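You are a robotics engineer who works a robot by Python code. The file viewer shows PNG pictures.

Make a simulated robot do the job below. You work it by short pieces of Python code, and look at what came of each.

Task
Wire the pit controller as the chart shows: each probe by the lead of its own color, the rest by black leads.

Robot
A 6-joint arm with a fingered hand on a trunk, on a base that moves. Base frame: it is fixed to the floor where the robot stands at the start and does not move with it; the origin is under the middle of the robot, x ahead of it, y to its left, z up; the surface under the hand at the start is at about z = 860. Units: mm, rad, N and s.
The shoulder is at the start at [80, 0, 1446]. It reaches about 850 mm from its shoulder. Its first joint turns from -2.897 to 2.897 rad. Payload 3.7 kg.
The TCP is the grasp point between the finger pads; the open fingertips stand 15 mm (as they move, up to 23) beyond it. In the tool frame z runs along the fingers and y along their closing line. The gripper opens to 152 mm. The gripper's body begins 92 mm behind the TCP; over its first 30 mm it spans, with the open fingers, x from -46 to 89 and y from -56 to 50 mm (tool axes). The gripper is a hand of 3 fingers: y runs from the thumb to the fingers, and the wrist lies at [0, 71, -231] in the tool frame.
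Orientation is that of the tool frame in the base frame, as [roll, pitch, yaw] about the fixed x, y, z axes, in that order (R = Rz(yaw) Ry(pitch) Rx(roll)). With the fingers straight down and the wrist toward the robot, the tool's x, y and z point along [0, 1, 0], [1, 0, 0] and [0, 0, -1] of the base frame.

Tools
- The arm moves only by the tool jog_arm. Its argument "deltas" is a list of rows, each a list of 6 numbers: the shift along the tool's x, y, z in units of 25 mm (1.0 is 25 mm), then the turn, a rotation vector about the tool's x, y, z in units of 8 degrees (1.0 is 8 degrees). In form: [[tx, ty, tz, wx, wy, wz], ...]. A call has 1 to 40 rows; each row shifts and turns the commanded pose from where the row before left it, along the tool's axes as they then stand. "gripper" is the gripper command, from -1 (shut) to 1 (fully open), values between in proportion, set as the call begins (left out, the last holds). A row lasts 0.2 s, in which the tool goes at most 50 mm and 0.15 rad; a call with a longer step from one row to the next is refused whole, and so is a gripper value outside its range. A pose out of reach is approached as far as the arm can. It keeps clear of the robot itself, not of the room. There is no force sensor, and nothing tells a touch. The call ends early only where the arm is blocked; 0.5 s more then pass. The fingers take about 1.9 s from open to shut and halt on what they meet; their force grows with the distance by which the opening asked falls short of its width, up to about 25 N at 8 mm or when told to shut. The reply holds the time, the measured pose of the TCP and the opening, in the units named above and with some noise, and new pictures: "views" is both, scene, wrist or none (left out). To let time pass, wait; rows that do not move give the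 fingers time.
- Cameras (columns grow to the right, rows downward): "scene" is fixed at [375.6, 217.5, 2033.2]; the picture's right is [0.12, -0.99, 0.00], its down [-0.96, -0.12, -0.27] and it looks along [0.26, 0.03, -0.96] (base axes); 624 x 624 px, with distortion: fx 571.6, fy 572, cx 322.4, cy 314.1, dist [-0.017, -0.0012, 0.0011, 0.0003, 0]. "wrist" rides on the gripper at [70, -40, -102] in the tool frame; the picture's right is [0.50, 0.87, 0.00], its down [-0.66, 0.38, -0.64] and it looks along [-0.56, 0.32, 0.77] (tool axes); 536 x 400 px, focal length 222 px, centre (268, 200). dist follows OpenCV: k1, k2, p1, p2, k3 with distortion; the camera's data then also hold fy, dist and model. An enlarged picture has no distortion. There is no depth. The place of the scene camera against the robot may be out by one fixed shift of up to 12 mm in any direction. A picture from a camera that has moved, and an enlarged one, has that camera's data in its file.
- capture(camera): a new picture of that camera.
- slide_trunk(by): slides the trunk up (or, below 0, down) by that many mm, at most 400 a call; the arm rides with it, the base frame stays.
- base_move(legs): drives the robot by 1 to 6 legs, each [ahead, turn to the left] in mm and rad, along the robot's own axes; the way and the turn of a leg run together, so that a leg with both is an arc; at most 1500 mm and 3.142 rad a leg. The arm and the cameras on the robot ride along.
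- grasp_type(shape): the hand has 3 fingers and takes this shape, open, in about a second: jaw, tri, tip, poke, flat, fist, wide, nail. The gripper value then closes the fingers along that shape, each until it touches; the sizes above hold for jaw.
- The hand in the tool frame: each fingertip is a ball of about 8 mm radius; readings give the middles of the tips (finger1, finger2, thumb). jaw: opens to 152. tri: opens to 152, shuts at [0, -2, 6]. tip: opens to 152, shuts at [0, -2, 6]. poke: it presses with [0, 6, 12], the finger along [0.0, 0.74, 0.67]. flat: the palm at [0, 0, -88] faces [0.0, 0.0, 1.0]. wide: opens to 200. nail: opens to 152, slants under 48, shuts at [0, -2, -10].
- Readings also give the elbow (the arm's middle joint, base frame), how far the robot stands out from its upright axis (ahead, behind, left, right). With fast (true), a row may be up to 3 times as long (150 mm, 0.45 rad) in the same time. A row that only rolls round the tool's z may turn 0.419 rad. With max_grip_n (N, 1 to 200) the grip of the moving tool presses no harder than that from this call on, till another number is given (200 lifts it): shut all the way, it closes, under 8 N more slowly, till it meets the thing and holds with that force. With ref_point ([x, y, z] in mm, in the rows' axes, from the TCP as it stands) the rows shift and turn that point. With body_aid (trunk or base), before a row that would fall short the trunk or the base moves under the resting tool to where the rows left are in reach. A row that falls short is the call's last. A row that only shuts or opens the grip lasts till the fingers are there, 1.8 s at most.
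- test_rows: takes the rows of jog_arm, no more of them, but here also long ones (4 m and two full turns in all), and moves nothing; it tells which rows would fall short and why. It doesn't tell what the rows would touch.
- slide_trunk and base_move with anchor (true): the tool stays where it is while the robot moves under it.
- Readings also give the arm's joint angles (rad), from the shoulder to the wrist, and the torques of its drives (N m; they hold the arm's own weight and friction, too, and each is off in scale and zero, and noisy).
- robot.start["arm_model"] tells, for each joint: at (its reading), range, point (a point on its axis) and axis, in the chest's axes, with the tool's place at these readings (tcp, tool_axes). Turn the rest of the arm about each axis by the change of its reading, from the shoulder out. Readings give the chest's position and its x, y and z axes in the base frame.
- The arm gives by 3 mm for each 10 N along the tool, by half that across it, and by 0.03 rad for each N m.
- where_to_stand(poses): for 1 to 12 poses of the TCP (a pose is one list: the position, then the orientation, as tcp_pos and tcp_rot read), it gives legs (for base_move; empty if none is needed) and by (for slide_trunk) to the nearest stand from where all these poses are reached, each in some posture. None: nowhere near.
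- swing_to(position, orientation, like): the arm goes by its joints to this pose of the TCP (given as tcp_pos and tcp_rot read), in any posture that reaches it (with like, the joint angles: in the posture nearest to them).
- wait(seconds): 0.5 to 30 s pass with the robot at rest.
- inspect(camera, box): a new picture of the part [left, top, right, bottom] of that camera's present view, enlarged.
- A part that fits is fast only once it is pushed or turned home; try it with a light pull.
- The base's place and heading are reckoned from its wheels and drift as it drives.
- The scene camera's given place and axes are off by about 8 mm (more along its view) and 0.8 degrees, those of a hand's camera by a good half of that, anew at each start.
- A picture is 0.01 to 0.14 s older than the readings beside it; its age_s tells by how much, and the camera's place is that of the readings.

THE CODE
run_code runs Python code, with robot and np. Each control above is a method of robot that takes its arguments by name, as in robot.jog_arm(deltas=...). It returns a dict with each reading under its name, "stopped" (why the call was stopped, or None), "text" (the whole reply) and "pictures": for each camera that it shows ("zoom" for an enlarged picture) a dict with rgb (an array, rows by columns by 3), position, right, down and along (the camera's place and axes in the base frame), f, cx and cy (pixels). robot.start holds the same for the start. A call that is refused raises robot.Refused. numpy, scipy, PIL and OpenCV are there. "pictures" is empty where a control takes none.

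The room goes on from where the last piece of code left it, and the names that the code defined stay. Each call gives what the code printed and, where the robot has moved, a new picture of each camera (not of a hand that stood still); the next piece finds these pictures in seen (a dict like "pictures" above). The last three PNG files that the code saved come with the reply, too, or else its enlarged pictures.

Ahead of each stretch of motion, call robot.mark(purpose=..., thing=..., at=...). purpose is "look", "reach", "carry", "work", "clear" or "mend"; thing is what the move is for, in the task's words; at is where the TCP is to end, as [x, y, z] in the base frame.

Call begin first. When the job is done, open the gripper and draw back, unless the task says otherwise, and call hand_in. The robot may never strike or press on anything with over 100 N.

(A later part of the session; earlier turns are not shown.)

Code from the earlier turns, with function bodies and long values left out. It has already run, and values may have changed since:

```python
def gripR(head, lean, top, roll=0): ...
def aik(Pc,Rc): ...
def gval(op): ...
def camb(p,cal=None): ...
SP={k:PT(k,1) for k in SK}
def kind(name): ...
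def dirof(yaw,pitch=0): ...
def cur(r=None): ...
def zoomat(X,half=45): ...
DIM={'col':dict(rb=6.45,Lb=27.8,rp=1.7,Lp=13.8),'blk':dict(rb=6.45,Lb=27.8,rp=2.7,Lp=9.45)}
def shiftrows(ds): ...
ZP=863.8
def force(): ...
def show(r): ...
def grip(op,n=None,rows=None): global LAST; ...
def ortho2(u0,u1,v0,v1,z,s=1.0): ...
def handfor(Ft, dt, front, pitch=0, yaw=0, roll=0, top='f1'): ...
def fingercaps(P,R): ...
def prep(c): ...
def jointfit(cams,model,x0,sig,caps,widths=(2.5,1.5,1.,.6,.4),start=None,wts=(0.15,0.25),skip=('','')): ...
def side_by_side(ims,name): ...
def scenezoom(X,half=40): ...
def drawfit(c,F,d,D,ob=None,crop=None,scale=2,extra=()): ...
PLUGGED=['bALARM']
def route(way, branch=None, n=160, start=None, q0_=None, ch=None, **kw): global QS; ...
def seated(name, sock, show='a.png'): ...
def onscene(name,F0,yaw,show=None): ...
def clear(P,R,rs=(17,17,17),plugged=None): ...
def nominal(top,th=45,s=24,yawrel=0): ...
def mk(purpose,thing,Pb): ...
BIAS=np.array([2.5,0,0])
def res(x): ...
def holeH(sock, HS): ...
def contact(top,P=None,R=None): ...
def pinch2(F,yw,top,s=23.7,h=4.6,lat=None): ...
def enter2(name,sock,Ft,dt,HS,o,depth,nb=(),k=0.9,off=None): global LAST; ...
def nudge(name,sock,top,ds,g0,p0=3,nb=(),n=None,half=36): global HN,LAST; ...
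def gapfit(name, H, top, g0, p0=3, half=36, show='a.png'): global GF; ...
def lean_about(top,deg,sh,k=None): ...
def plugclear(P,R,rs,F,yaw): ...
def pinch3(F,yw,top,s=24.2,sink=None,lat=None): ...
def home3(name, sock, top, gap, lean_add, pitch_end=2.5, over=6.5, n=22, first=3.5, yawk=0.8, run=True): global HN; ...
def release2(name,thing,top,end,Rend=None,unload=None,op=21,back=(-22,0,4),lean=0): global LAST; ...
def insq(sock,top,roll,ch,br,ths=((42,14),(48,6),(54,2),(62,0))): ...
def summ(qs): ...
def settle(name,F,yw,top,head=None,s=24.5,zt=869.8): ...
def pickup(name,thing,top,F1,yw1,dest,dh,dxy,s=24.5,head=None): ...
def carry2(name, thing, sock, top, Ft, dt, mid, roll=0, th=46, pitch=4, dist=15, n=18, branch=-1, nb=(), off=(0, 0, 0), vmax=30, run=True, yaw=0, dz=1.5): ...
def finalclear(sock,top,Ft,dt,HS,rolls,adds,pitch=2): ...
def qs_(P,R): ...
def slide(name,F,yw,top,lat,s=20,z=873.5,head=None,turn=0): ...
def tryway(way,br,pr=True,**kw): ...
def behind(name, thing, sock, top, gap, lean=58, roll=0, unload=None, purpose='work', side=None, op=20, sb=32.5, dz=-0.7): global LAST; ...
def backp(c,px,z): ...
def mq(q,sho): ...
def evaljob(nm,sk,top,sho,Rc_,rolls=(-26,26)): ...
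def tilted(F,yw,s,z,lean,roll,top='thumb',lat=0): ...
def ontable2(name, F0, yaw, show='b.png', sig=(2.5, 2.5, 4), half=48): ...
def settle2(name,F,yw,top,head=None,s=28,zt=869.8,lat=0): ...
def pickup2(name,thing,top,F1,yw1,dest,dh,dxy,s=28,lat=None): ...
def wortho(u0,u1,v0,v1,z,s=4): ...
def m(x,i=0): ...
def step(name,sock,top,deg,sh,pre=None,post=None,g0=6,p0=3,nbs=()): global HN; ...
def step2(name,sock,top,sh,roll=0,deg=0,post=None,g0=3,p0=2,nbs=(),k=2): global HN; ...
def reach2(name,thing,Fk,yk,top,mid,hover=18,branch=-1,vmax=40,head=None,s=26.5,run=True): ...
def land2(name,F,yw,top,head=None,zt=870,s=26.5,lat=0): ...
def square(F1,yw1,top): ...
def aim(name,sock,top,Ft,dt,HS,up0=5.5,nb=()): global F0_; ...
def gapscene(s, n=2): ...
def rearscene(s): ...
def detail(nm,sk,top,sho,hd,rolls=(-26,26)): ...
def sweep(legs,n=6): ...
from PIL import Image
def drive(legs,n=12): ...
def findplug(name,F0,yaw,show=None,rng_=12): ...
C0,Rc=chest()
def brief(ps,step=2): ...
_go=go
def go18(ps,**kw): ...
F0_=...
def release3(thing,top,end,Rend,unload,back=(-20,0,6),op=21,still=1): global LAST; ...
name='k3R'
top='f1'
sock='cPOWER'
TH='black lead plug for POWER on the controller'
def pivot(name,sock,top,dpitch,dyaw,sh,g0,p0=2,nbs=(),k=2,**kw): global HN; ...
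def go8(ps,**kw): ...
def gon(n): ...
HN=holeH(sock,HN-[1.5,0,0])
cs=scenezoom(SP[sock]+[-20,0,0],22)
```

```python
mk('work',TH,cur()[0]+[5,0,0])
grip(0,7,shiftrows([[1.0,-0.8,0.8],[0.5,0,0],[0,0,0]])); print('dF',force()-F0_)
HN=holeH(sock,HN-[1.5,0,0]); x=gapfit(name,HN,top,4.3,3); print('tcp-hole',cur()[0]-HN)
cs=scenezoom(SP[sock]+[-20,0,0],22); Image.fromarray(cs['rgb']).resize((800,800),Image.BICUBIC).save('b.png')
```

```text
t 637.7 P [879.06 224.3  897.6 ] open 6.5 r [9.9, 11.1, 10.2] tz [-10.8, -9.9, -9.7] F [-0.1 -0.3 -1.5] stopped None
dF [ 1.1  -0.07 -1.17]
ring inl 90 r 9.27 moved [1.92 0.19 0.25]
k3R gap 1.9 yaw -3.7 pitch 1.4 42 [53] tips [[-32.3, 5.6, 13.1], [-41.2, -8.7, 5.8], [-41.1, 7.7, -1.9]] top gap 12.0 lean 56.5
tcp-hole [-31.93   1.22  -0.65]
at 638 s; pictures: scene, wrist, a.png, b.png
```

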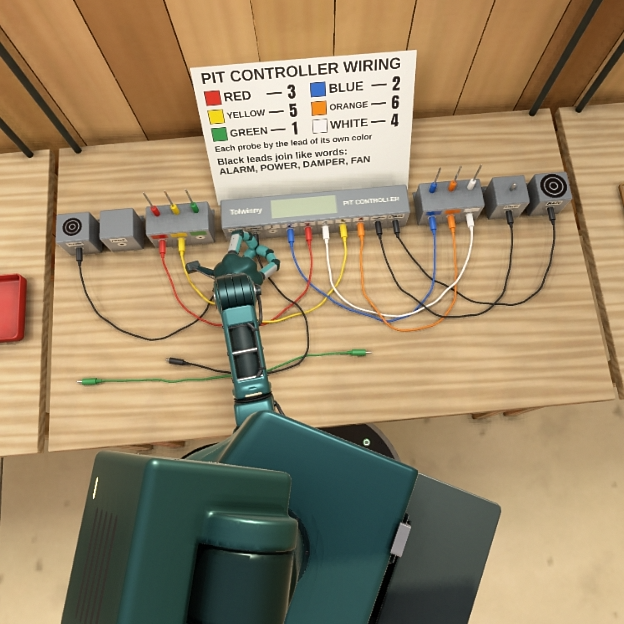

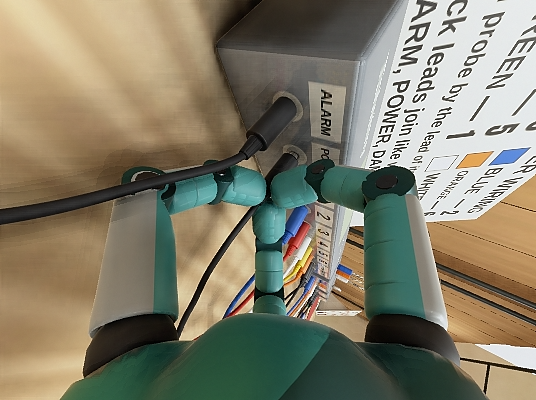

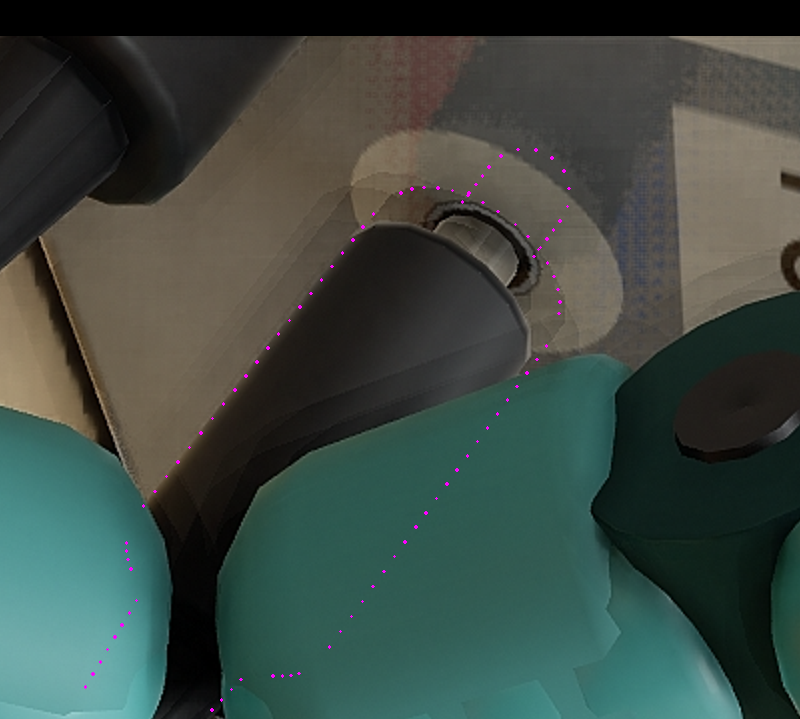

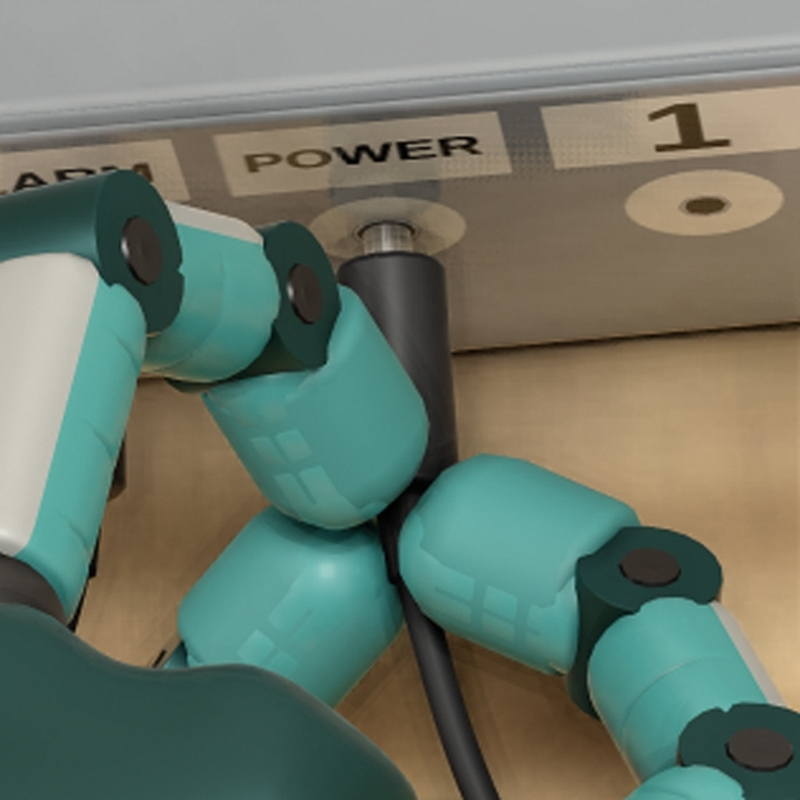

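```python
def gapfit2(name,sock,H,g,show='a.png'):
    P,R=cur(); caps=fingercaps(P,R); c=prep(camb(zoomat(H-[g/2+14,0,0],36)))
    def m(x,i=0):
        d=dirof(x[1],x[2]); return H+[0,x[3],x[4]]-x[0]*d,d,DIM[kind(name)]
    out=[]
    for g_ in np.arange(0,g+1.6,0.75):
        for dp in (-2,2,6):
            x0=np.array([g_,0,2,0,0.]); x,i2=jointfit([c],m,x0,np.array([1,4,6,0.4,0.4]),[caps[0],caps[2]],widths=(.8,.6,.4),start=x0+[0,0,dp-2,0,0],skip=('t',''))
            out.append((i2['inl'][0],i2['score'],x))
    out.sort(key=lambda o:-o[0]); print([(o[0],round(o[1],1),np.round(o[2][:3],1).tolist()) for o in out[:4]]); x=out[0][2]
    cs=scenezoom(SP[sock]+[-16,0,0],22); side_by_side([drawfit(c,*m(x),crop=(760,700)),Image.fromarray(cs['rgb']).resize((700,700),Image.BICUBIC)],show); return x
LAST=robot.jog_arm(deltas=shiftrows([[3.5,0.6,0.3],[3.5,0,0]]),max_grip_n=14); show(LAST); print('dF',force()-F0_)
HN=holeH(sock,HN-[1.5,0,0]); x=gapfit2(name,sock,HN,4.5); print('tcp-hole',cur()[0]-HN)
```

```text
t 638.4 P [878.72 224.56 898.21] open 7.0 r [9.0, 11.1, 12.4] tz [-11.6, -9.9, -9.5] F [-11.6   0.1  -1.6] stopped None
dF [-10.38   0.36  -1.18]
ring inl 87 r 9.42 moved [ 0.86 -0.98  0.99]
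[(47, 44.6, [4.6, -0.6, 5.4]), (45, 42.6, [4.6, -0.4, 5.5]), (44, 38.4, [4.4, -4.0, 1.4]), (43, 41.0, [4.9, -1.8, 3.9])]
tcp-hole [-31.63   2.46  -1.03]
at 638 s; pictures: scene, wrist, a.png
```

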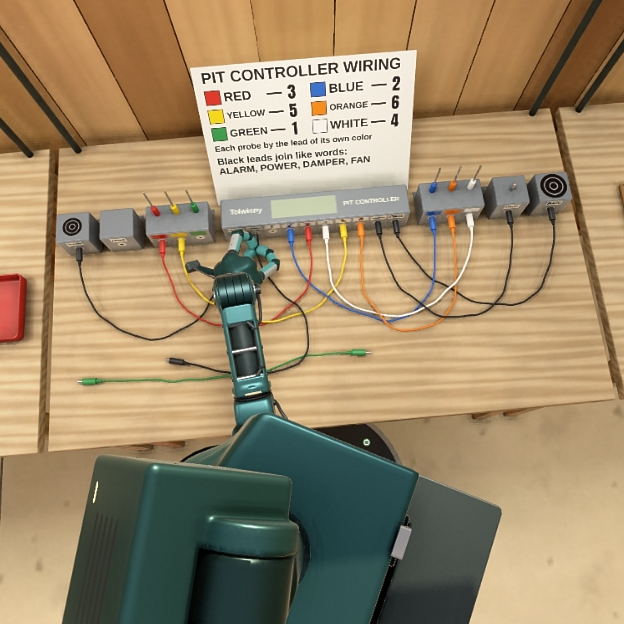

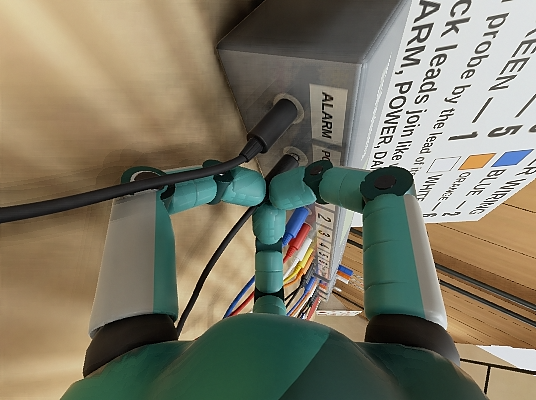

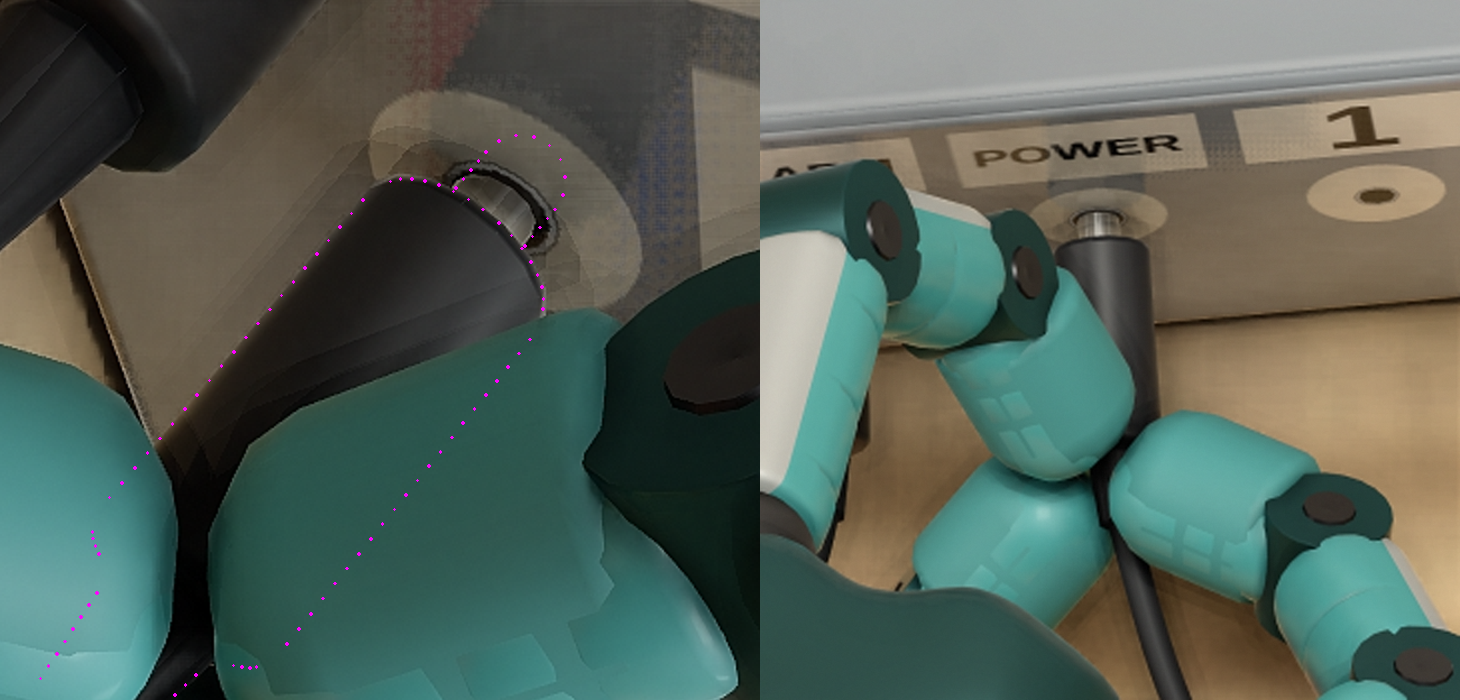

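```python
LAST=robot.jog_arm(deltas=shiftrows([[0,0,2.0],[0.5,0,2.2],[1.8,0,0]])); show(LAST); print('dF',force()-F0_)
HN=holeH(sock,HN-[1.5,0,0]); x=gapfit2(name,sock,HN,4.0); print('tcp-hole',cur()[0]-HN)
```

```text
t 639.3 P [884.19 224.54 901.31] open 7.1 r [8.7, 11.1, 12.4] tz [-11.7, -9.9, -9.5] F [-11.4   1.4  -0.4] stopped None
dF [-10.26   1.68   0.  ]
ring inl 80 r 9.24 moved [ 2.49  0.8  -0.17]
[(45, 41.6, [0.0, 2.6, 1.6]), (42, 41.0, [0.1, 1.6, 0.8]), (42, 38.8, [0.6, -0.7, -2.0]), (42, 39.5, [-0.0, 6.8, 3.9])]
tcp-hole [-27.15   1.64   2.23]
at 639 s; pictures: scene, wrist, a.png
```

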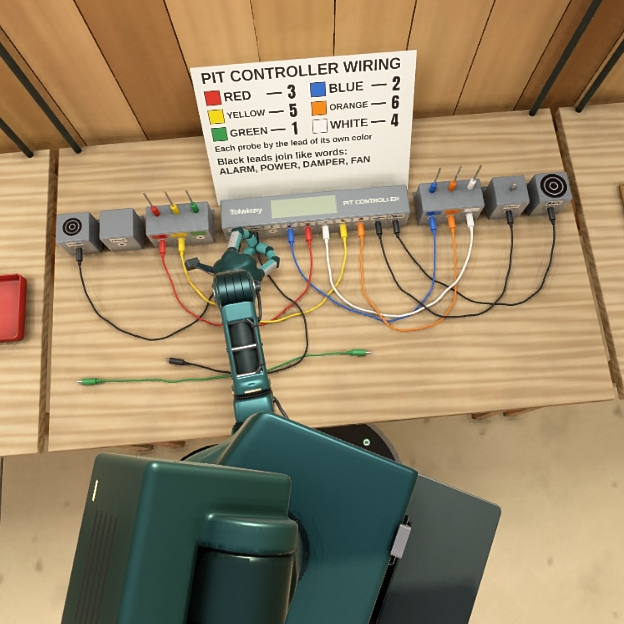

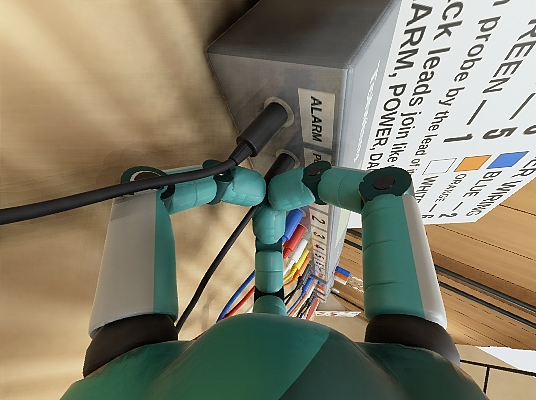

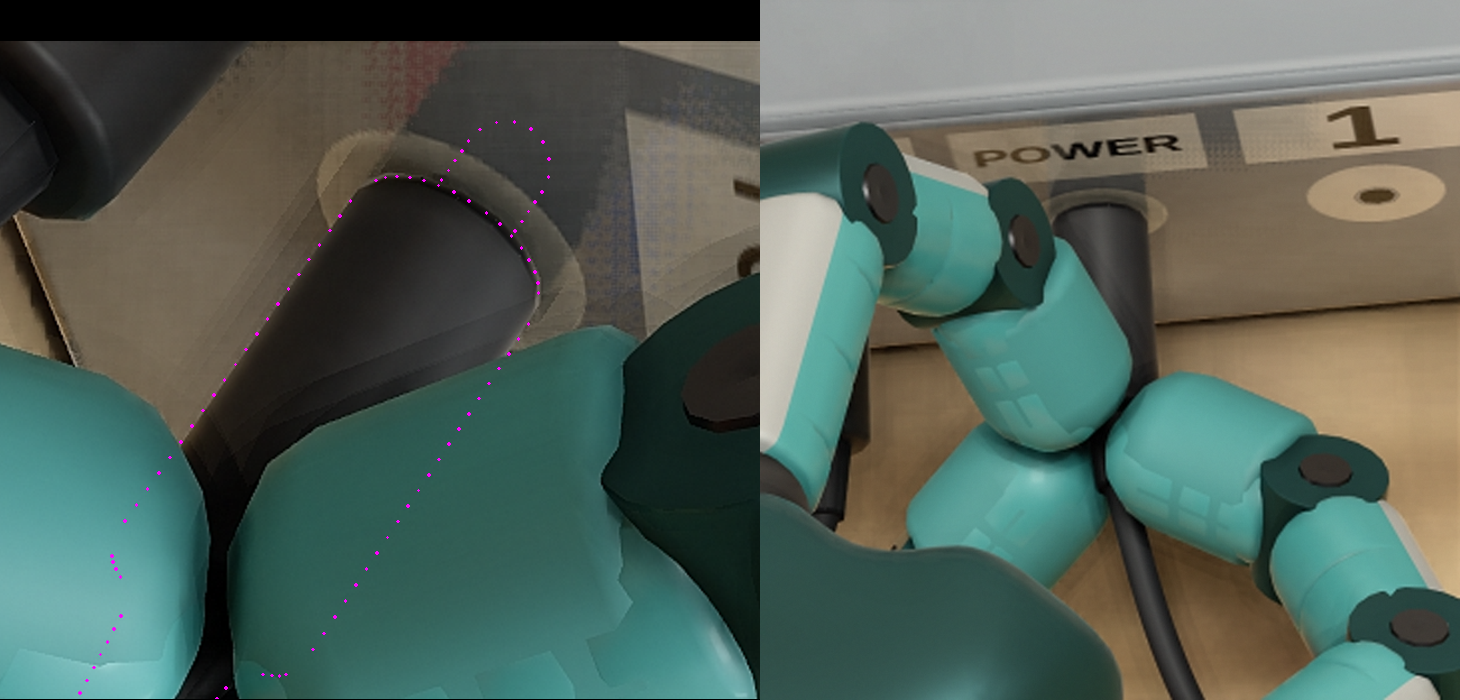

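```python
LAST=robot.jog_arm(deltas=shiftrows([[2.2,0,0]])); show(LAST); print('dF',force()-F0_, rearscene(sock)[0])
release3(TH,top,[-58,-14,50],gripR(4,52,top,-10),5.0,back=(-16,-6,6))
PLUGGED.append('cPOWER'); seated(name,sock); print([(s_,np.round(rearscene(s_)[0],1)) for s_ in ('cPOWER','cALARM','c2')])
ortho2(500,930,-120,700,ZP,1.6).save('b.png')
```

```text
t 639.6 P [884.08 224.41 900.5 ] open 7.2 r [8.7, 11.1, 12.4] tz [-11.7, -9.9, -9.5] F [-16.    1.7   0.3] stopped None
dF [-14.78   1.9    0.67] [-0.13  0.28 -0.33 -0.04  0.  ]
unload 5.0 dF [-0.8   0.44 -3.16]
[(884, 224, 902, 56), (880, 222, 903, 56), (872, 219, 906, 56), (860, 216, 913, 56), (845, 213, 924, 55), (833, 211, 936, 54), (828, 210, 946, 53), (826, 210, 952, 53)]
rows 7 clear {'table': (13.0, 'thumb7'), 'box': (2.4, 'f13'), 'probe': (89.6, 'f17'), 'chart': (92.5, 'f13'), 'plugs': (4.7, 'thumb2')} margin [1.58 1.17 0.49 2.32 0.28 2.16] max dq 0.13 nan 0 elbow min z 1028 qend [ 1.28  0.03  2.07  0.54 -1.73  0.67]
every row is in reach
t 642.7 P [829.44 210.78 952.83] open 21.1 r [18.4, 18.8, 18.7] tz [-10.0, -10.8, -10.5] F [-0.4 -0.5 -0.3] stopped None
  err [3.16 0.62 1.15] mrad [-3.   -6.87  4.83] q [ 1.28  0.03  2.06  0.54 -1.72  0.66]
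[('cPOWER', array([-0.2,  0.4, -1.7, -0. , -0. ])), ('cALARM', array([ 0.4, -2.1,  2. ,  0.1, -0. ])), ('c2', array([ 0.4,  0.2,  0.9, -0.1, -0. ]))]
at 643 s; pictures: scene, wrist, a.png, b.png
```

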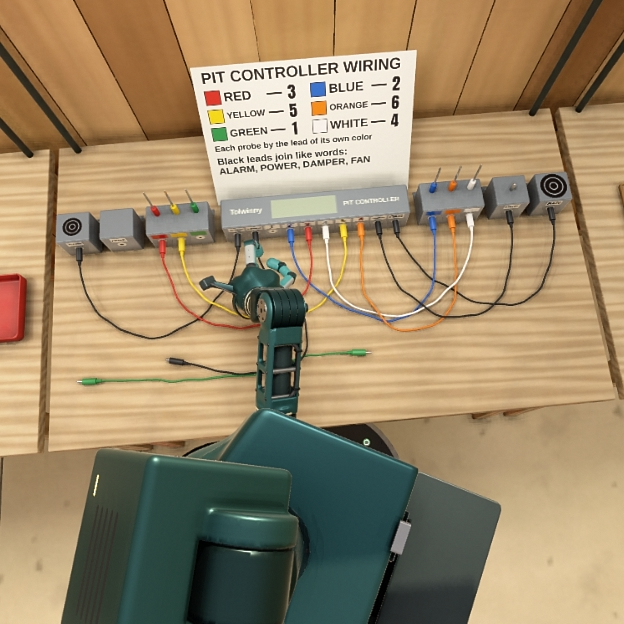

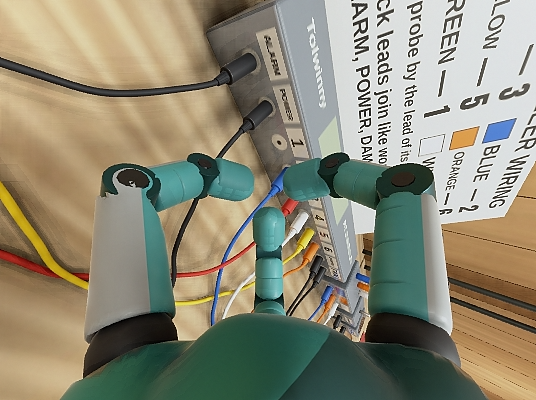

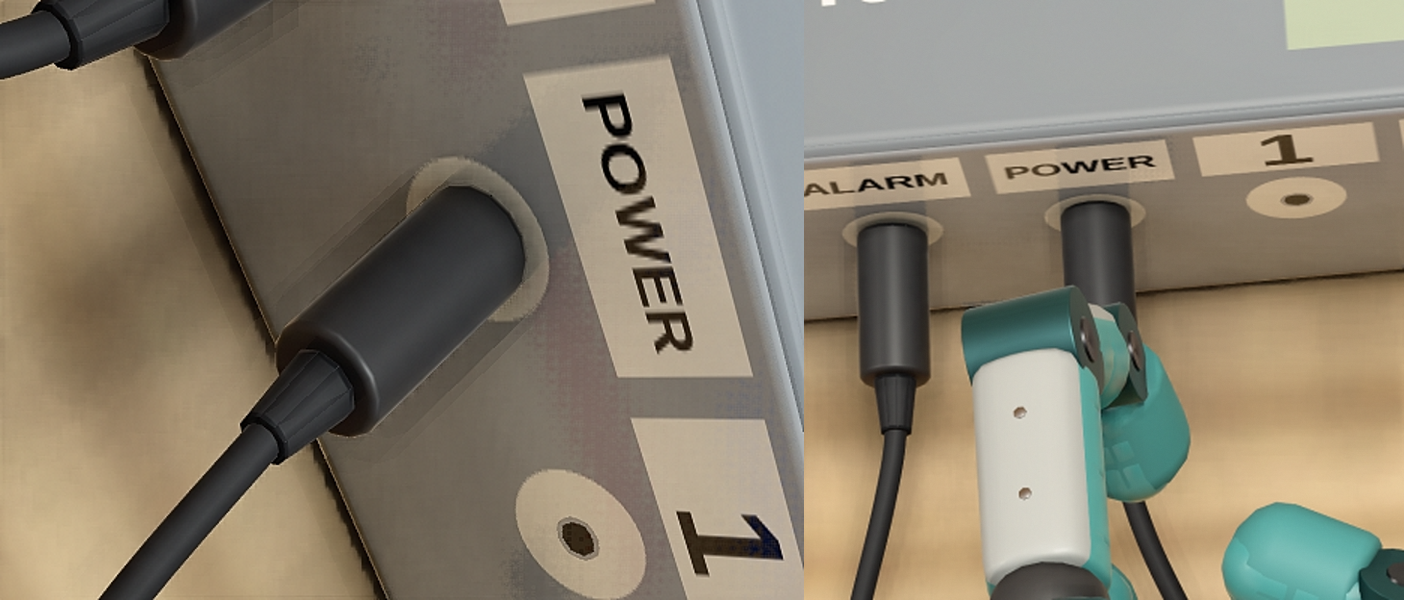

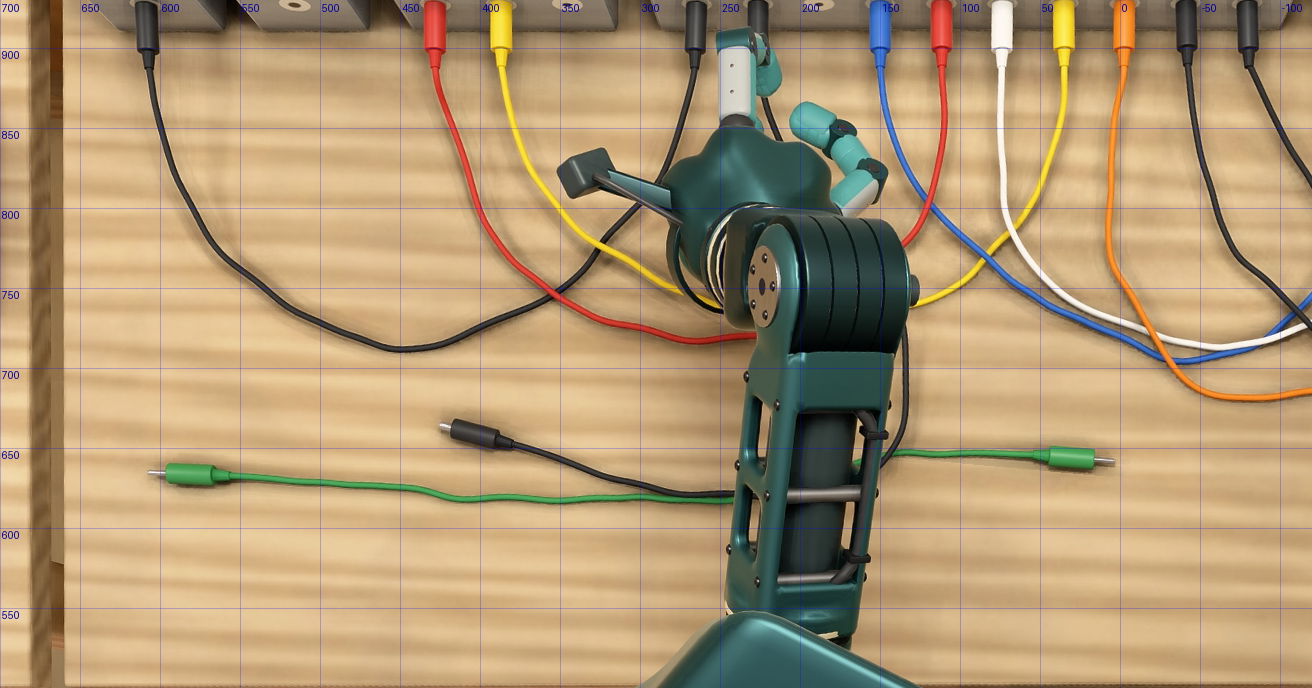

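```python
name='k3L'; top='thumb'; sock='bPOWER'; TH='black lead plug for the POWER box'
Fk,yk=onscene(name,(662,418),77,show='a.png')
mid=[(770,255,962),(695,325,945)]
r_=reach2(name,TH,Fk,yk,top,mid,run=False); print(np.round(QS[::16],2))
for roll in (0,15,26,-15):
    Fe,de=nominal(top,42,28,0)
    for add in (0,12):
        Pa,Ra=handfor(Fe,de,SP[sock]-BIAS,2+add,roll=roll,top=top); print(roll,add,[np.round(q_,2) for q_ in aik(Rc.T@(Pa-C0),Rc.T@Ra)],clear(Pa,Ra,(14,14,6)))
```

```text
k3L scene [661.74 416.49  75.49] [290] [91] edge [662.26 416.35  75.14] 67 49
[(829, 211, 953, 53), (814, 221, 957, 49), (783, 245, 962, 41), (744, 276, 960, 32), (698, 321, 946, 28), (664, 392, 908, 30)]
rows 17 clear {'table': (20.6, 'f13'), 'box': (75.0, 'f10'), 'probe': (148.6, 'f13'), 'chart': (147.3, 'f13'), 'plugs': (65.5, 'thumb0')} margin [1.57 0.94 0.32 1.71 0.29 1.04] max dq 0.13 nan 0 elbow min z 1025 qend [ 1.04 -0.21  2.    1.15 -1.35  1.9 ]
every row is in reach
[[ 1.28  0.03  2.07  0.54 -1.72  0.67]
 [ 1.27  0.    2.14  0.66 -1.72  0.98]
 [ 1.28 -0.03  2.2   0.78 -1.7   1.24]
 [ 1.28 -0.05  2.23  0.87 -1.68  1.45]
 [ 1.29 -0.09  2.25  0.96 -1.66  1.63]
 [ 1.29 -0.12  2.25  1.03 -1.62  1.76]
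 [ 1.27 -0.16  2.23  1.08 -1.58  1.85]
 [ 1.23 -0.17  2.19  1.12 -1.54  1.92]
 [ 1.16 -0.17  2.12  1.14 -1.49  1.95]
 [ 1.09 -0.18  2.06  1.15 -1.44  1.96]]
0 0 [array([ 0.35,  0.36,  1.17, -1.46, -0.76, -1.62]), array([0.35, 0.36, 1.17, 1.68, 0.76, 1.52])] {'table': (29.8, 'f13'), 'box': (-4.3, 'thumb4'), 'probe': (81.3, 'thumb7'), 'chart': (175.3, 'cam'), 'plugs': (32.1, 'f16')}
0 12 [array([ 0.31,  0.36,  0.98, -1.93, -0.86, -1.16]), array([0.31, 0.36, 0.98, 1.22, 0.86, 1.98])] {'table': (21.7, 'f13'), 'box': (3.0, 'thumb3'), 'probe': (84.4, 'f13'), 'chart': (193.0, 'cam'), 'plugs': (31.6, 'f17')}
15 0 [array([ 0.41,  0.29,  1.27, -1.43, -0.67, -1.41]), array([0.41, 0.29, 1.27, 1.71, 0.67, 1.73])] {'table': (21.9, 'f13'), 'box': (-4.4, 'thumb4'), 'probe': (66.5, 'thumb7'), 'chart': (159.0, 'cam'), 'plugs': (29.1, 'f17')}
15 12 [array([ 0.37,  0.28,  1.08, -1.96, -0.76, -0.89]), array([0.37, 0.28, 1.08, 1.18, 0.76, 2.26])] {'table': (12.7, 'f17'), 'box': (2.8, 'thumb3'), 'probe': (75.4, 'thumb7'), 'chart': (173.7, 'cam'), 'plugs': (30.4, 'f17')}
26 0 [array([ 0.45,  0.24,  1.3 , -1.45, -0.6 , -1.2 ]), array([0.45, 0.24, 1.3 , 1.69, 0.6 , 1.95])] {'table': (16.2, 'f17'), 'box': (-4.5, 'thumb4'), 'probe': (56.9, 'thumb7'), 'chart': (150.7, 'cam'), 'plugs': (30.8, 'f17')}
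26 12 [array([ 0.42,  0.24,  1.1 , -2.04, -0.71, -0.62]), array([0.42, 0.24, 1.1 , 1.1 , 0.71, 2.52])] {'table': (2.9, 'f17'), 'box': (2.3, 'thumb3'), 'probe': (66.1, 'thumb7'), 'chart': (162.0, 'cam'), 'plugs': (33.7, 'f17')}
-15 0 [array([ 0.29,  0.45,  1.  , -1.54, -0.85, -1.77]), array([0.29, 0.45, 1.  , 1.6 , 0.85, 1.37])] {'table': (21.9, 'f23'), 'box': (-4.4, 'thumb4'), 'probe': (86.0, 'f13'), 'chart': (197.3, 'cam'), 'plugs': (32.7, 'f27')}
-15 12 [array([ 0.26,  0.48,  0.75, -1.96, -0.98, -1.33]), array([0.26, 0.48, 0.75, 1.19, 0.98, 1.81])] {'table': (12.7, 'f27'), 'box': (2.8, 'thumb3'), 'probe': (86.8, 'f13'), 'chart': (203.4, 'f13'), 'plugs': (34.0, 'f27')}
at 643 s; pictures: scene, wrist, a.png
```

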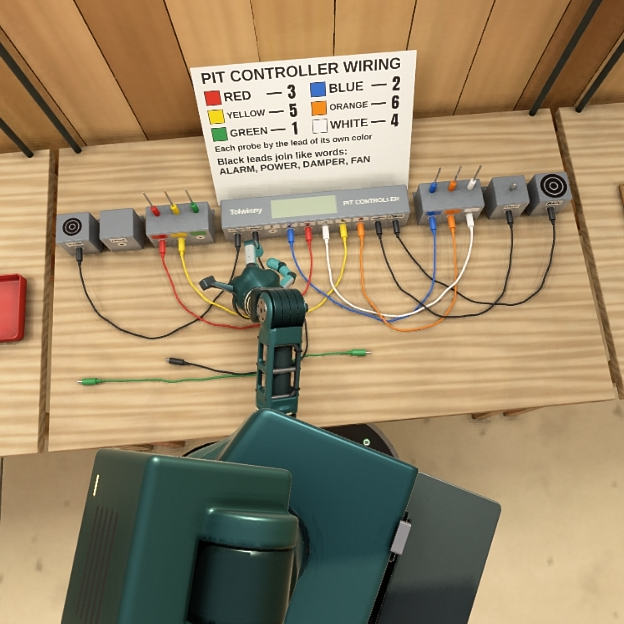

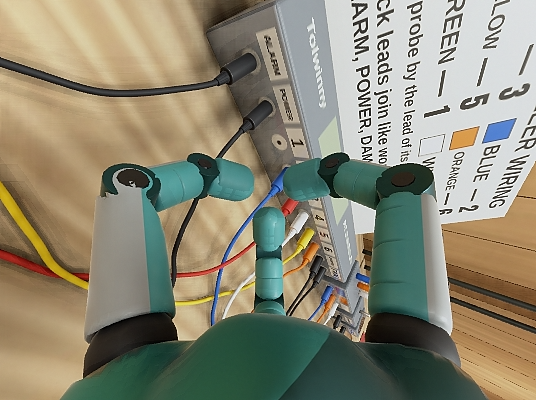

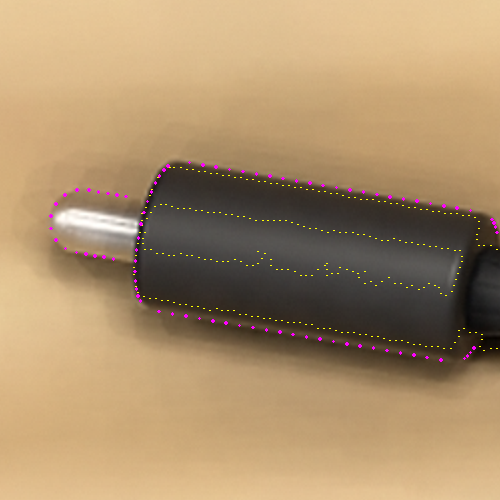

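```python
r_=reach2(name,TH,Fk,yk,top,mid,s=22,run=True)
if r_:
    F,yw=r_; wortho(590,750,330,470,860,s=6).save('b.png')
```

```text
[(829, 211, 953, 53), (814, 221, 957, 49), (782, 245, 962, 41), (742, 277, 959, 32), (696, 323, 946, 28), (665, 396, 908, 30)]
rows 17 clear {'table': (20.6, 'f13'), 'box': (75.0, 'f10'), 'probe': (148.6, 'f13'), 'chart': (147.3, 'f13'), 'plugs': (65.5, 'thumb0')} margin [1.58 0.94 0.31 1.72 0.29 1.03] max dq 0.13 nan 0 elbow min z 1025 qend [ 1.03 -0.21  2.    1.14 -1.34  1.9 ]
every row is in reach
t 647.2 P [656.07 407.72 885.12] open 24.6 r [21.2, 20.3, 20.8] tz [-9.6, -8.9, -9.9] F [-0.3  0.5 -0.5] stopped None
  err [-0.13  0.99 -0.89] mrad [-0.78  2.23  2.99] q [ 1.03 -0.21  2.    1.15 -1.34  1.9 ]
k3L edge [658.53 418.76  75.53 863.48] [71, 0] [71]
tips [[-25.8, -18.4, 887.9], [-24.3, 17.4, 887.9], [1.8, -0.2, 904.1]]
at 647 s; pictures: scene, wrist, a.png, b.png
```

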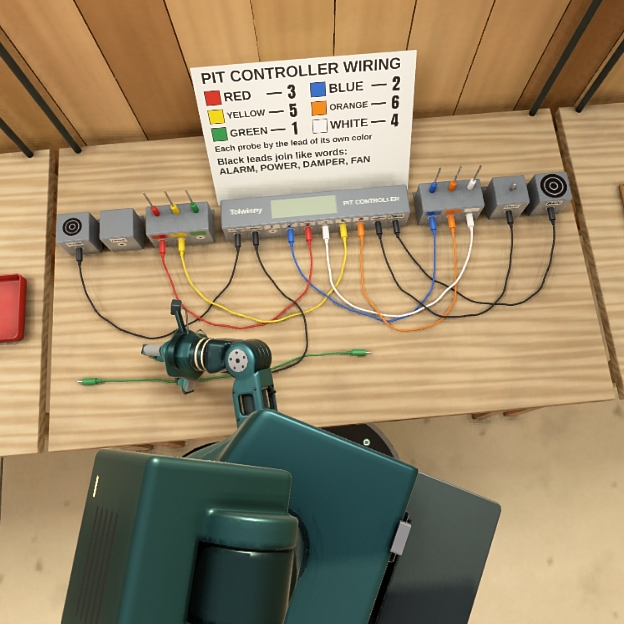

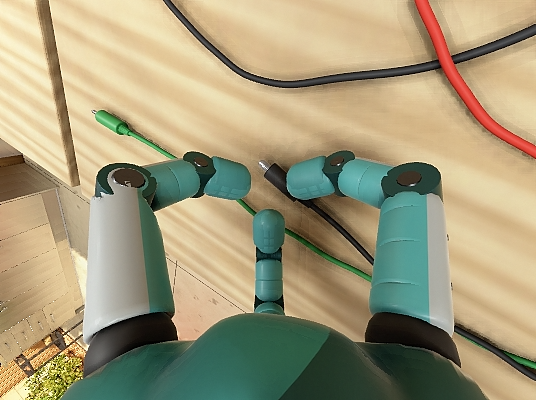

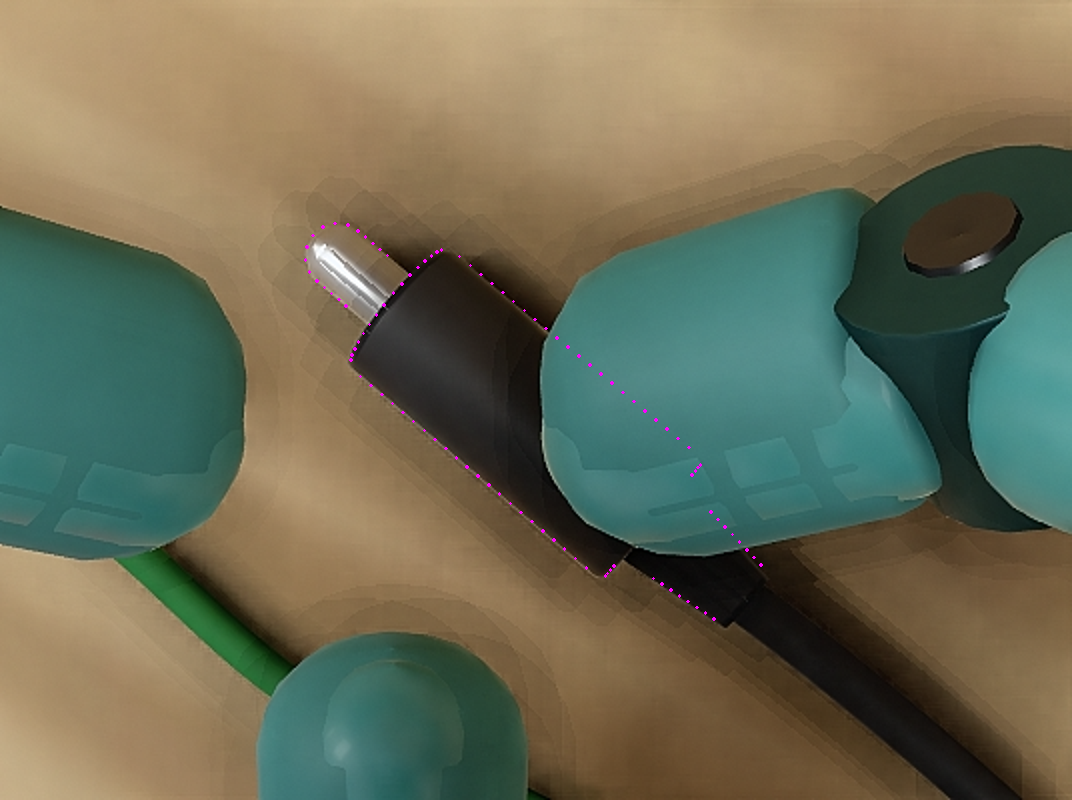

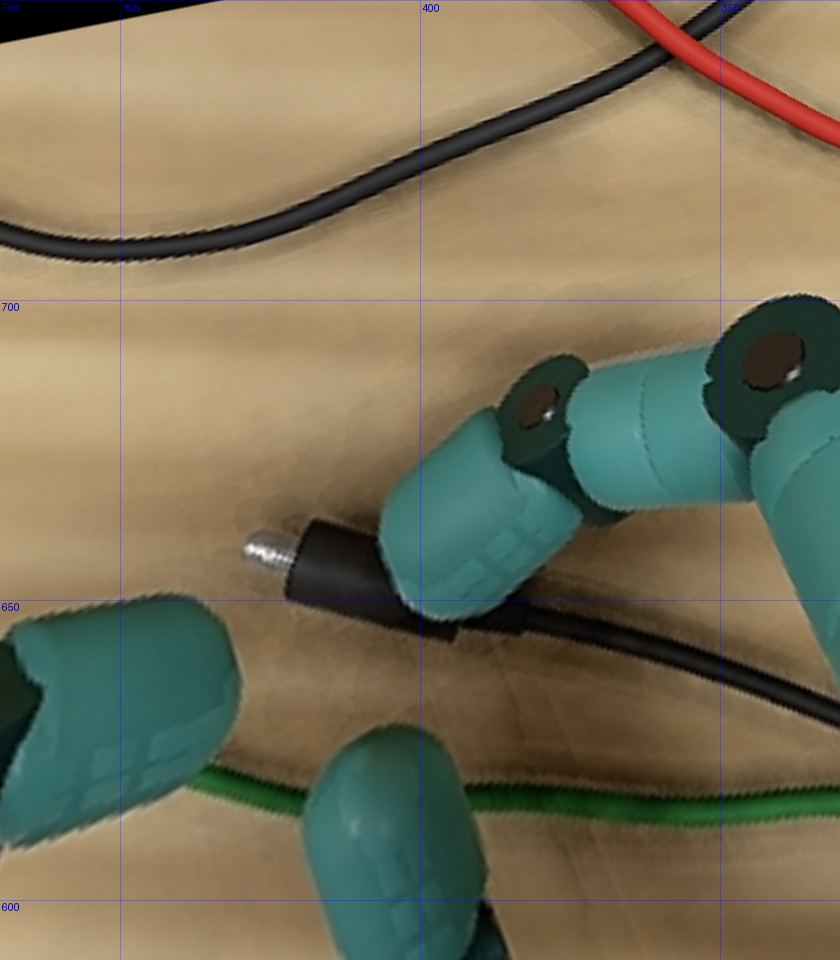

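```python
F1,yw1=slide(name,F,yw,top,-23,s=20,z=876.0,turn=-7)
F1,yw1=ontable2(name,F1,yw1); wortho(590,750,330,470,860,s=6).save('a.png')
```

```text
rows 6 clear {'table': (7.3, 'f13'), 'box': (152.5, 'cam'), 'probe': (184.5, 'cam'), 'chart': (241.1, 'cam'), 'plugs': (136.2, 'cam')} margin [1.84 0.95 0.57 1.71 0.67 1.08] max dq 0.06 nan 0 elbow min z 1026 qend [ 1.   -0.19  1.94  1.11 -1.19  1.92]
every row is in reach
t 648.7 P [681.42 405.89 875.  ] open 24.6 r [21.2, 20.3, 20.8] tz [-9.6, -8.9, -9.9] F [ 0.7 -0.8 -0.3] stopped None
  err [ 0.42 -0.98  2.11] mrad [ 1.   -0.82 -1.38] q [ 1.01 -0.2   1.94  1.11 -1.2   1.92]
k3L sil [678.02 413.81  60.89 864.07] [344] [78] edge [679.38 412.73  61.37 864.21] 65 64
tips [[-17.1, -24.8, 877.8], [-20.2, 10.9, 877.7], [7.9, -3.2, 894.0]]
k3L edge [679.25 412.96  62.45 864.11] [82, 0] [90]
tips [[-17.7, -24.7, 877.8], [-20.2, 11.0, 877.7], [7.7, -3.5, 894.0]]
at 649 s; pictures: scene, wrist, b.png, a.png
```

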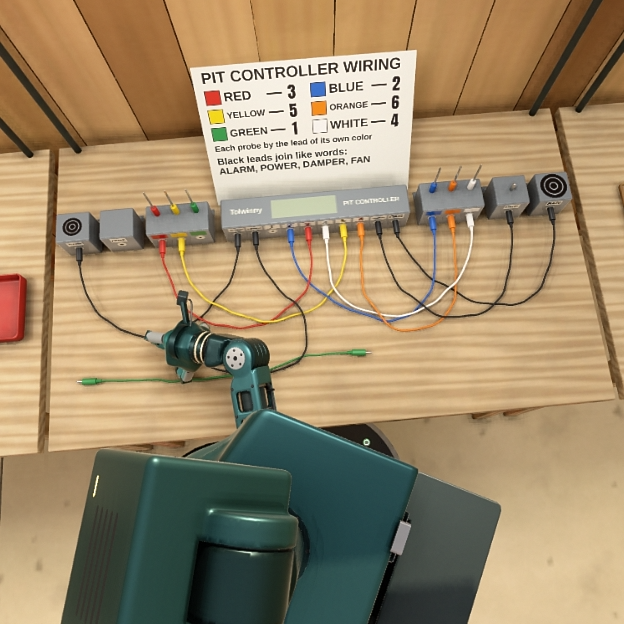

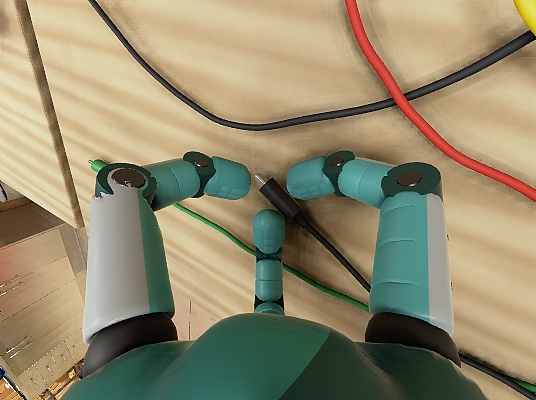

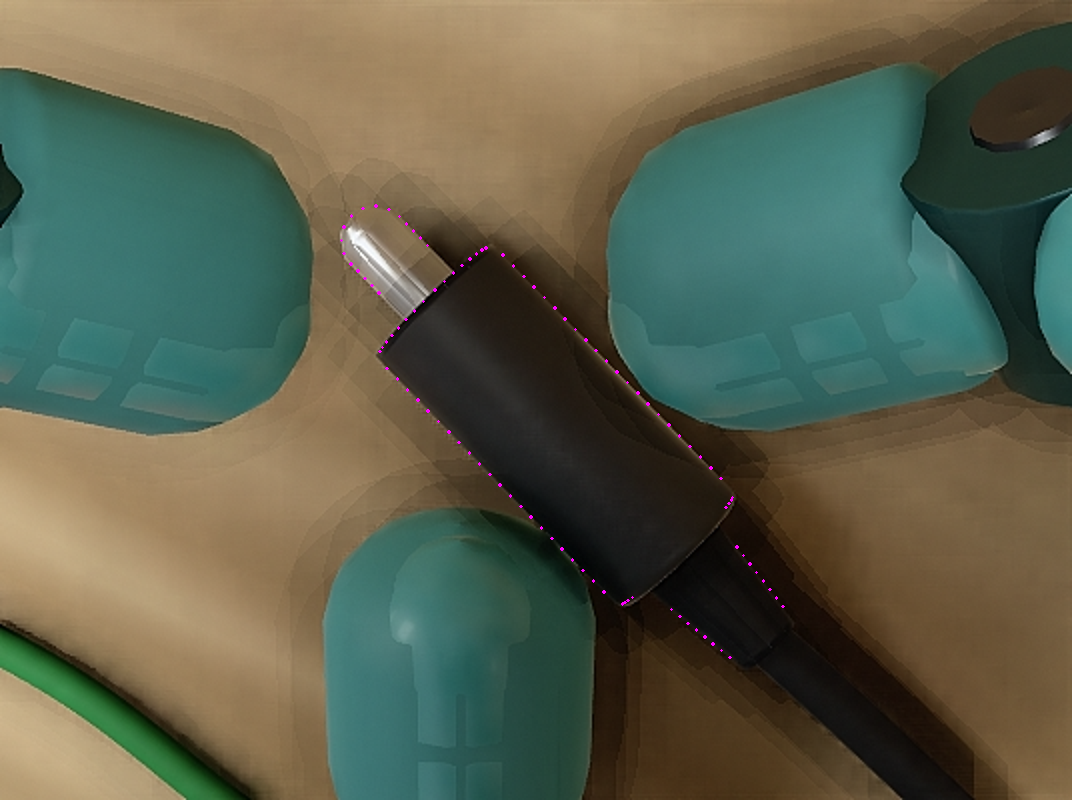

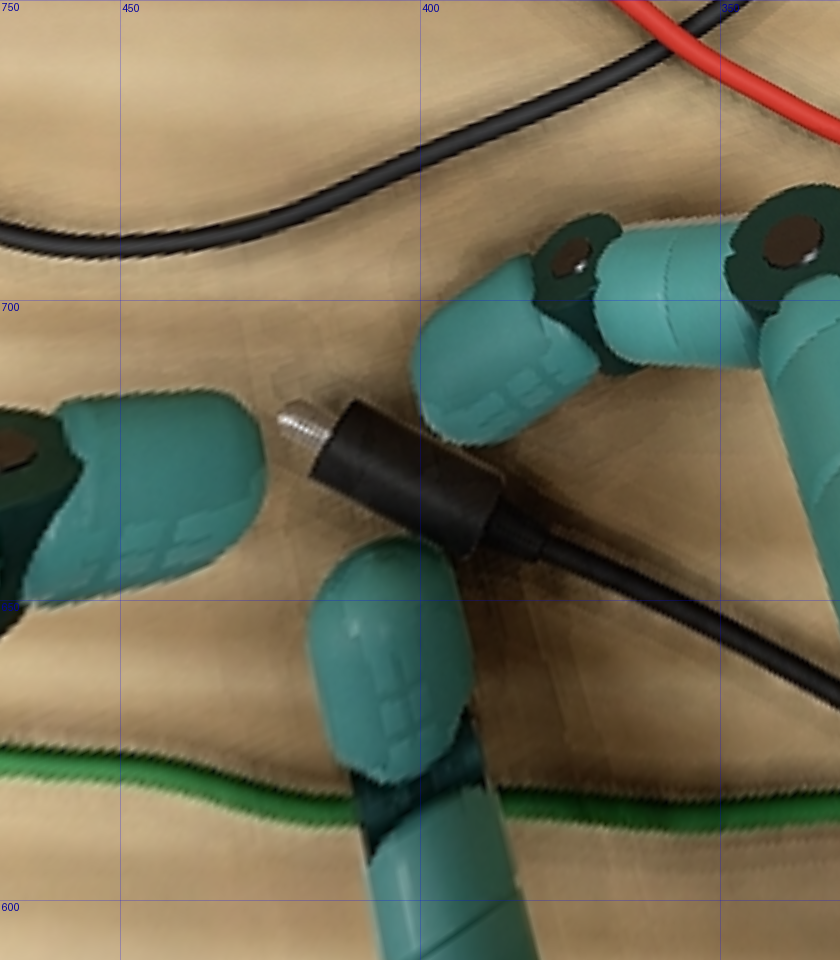

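```python
F1,yw1=settle2(name,F1,yw1,top,s=27.3,zt=869.8,lat=-0.6); ok=square(F1,yw1,top)
```

```text
rows 4 clear {'table': (1.4, 'f13'), 'box': (154.0, 'cam'), 'probe': (185.7, 'cam'), 'chart': (240.9, 'cam'), 'plugs': (138.6, 'cam')} margin [1.86 0.89 0.58 1.75 0.81 1.04] max dq 0.05 nan 0 elbow min z 1026 qend [ 0.99 -0.27  1.98  1.08 -1.07  1.95]
every row is in reach
t 649.8 P [672.85 399.64 865.9 ] open 24.6 r [20.4, 20.3, 20.8] tz [-10.1, -8.9, -9.9] F [ 0.9 -1.4  2.7] stopped None
  err [ 0.13  0.48 -0.91] mrad [-0.79 -3.07 -2.74] q [ 0.99 -0.27  1.97  1.09 -1.07  1.94]
k3L edge [679.32 412.8   62.51 863.43] [70, 0] [70]
tips [[-28.2, -18.2, 869.8], [-27.7, 17.4, 868.5], [-1.6, -0.0, 884.9]]
square True -0.1
at 650 s; pictures: scene, wrist, b.png
```

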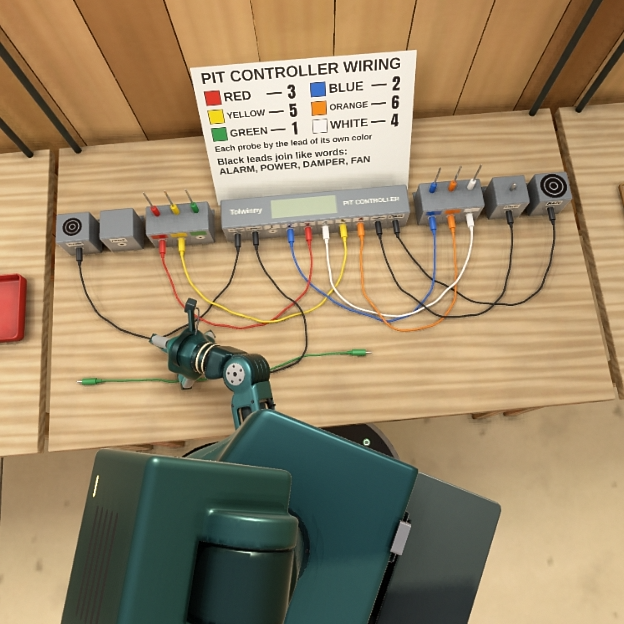

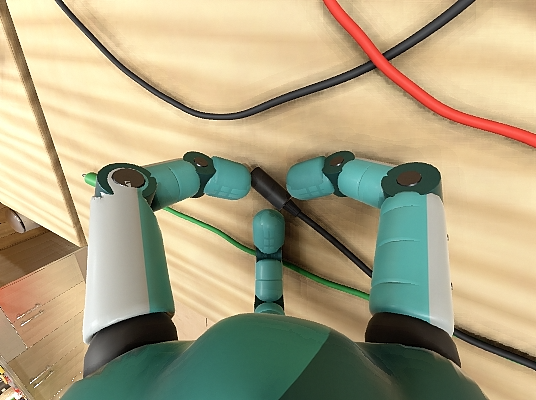

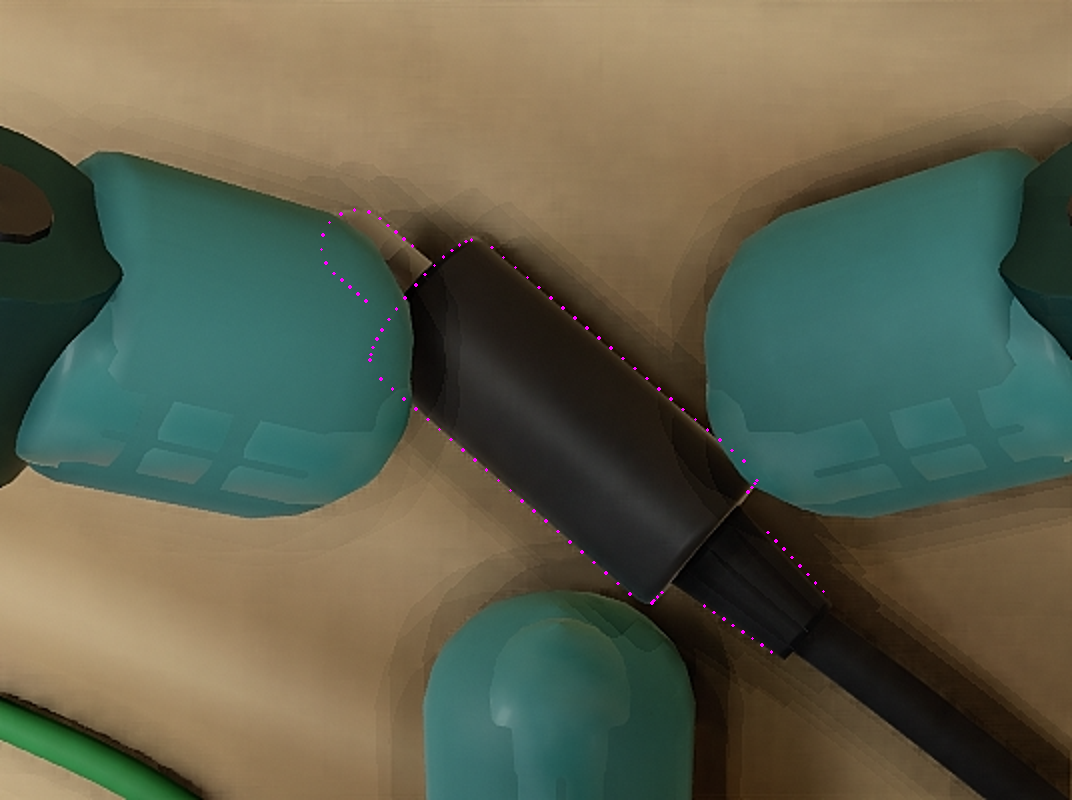

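```python
r_=pickup2(name,TH,top,F1,yw1,SP[sock]-[45,0,0],-3,(14,10),s=26.3)
if r_: Ft,dt=r_
```

```text
shift [-0.78 -0.67  0.  ] sink 2.4
t 651.1 P [671.46 397.79 865.57] open 13.0 r [14.6, 14.5, 13.1] tz [-9.7, -10.2, -11.7] F [0.5 0.1 5.9] stopped None
tip z [870.2  870.84 882.24] top r 13.1
rows 5 clear {'table': (1.7, 'f23'), 'box': (165.8, 'cam'), 'probe': (190.9, 'cam'), 'chart': (244.4, 'cam'), 'plugs': (148.0, 'cam')} margin [1.87 0.88 0.5  1.78 0.92 0.92] max dq 0.04 nan 0 elbow min z 1029 qend [ 0.94 -0.25  2.06  1.01 -1.03  2.09]
every row is in reach
t 652.6 P [684.42 409.98 896.74] open 12.6 r [14.6, 14.6, 13.1] tz [-9.7, -9.9, -11.7] F [ 0.1 -0.4 -1.1] stopped None
  err [-1.04  2.19 -1.83] mrad [-3.09  1.97 -5.81] q [ 0.94 -0.26  2.06  1.01 -1.02  2.08]
k3L coarse [ 2.59  0.05  1.66 -0.53  2.21] 60 edge [ 2.76  0.16  1.73 -0.67  2.58] inl 54 [56] | s 28.0 yaw 58.3 pitch -1.0 th_rel 32.4 yaw_rel -0.7
at 653 s; pictures: scene, wrist, a.png
```

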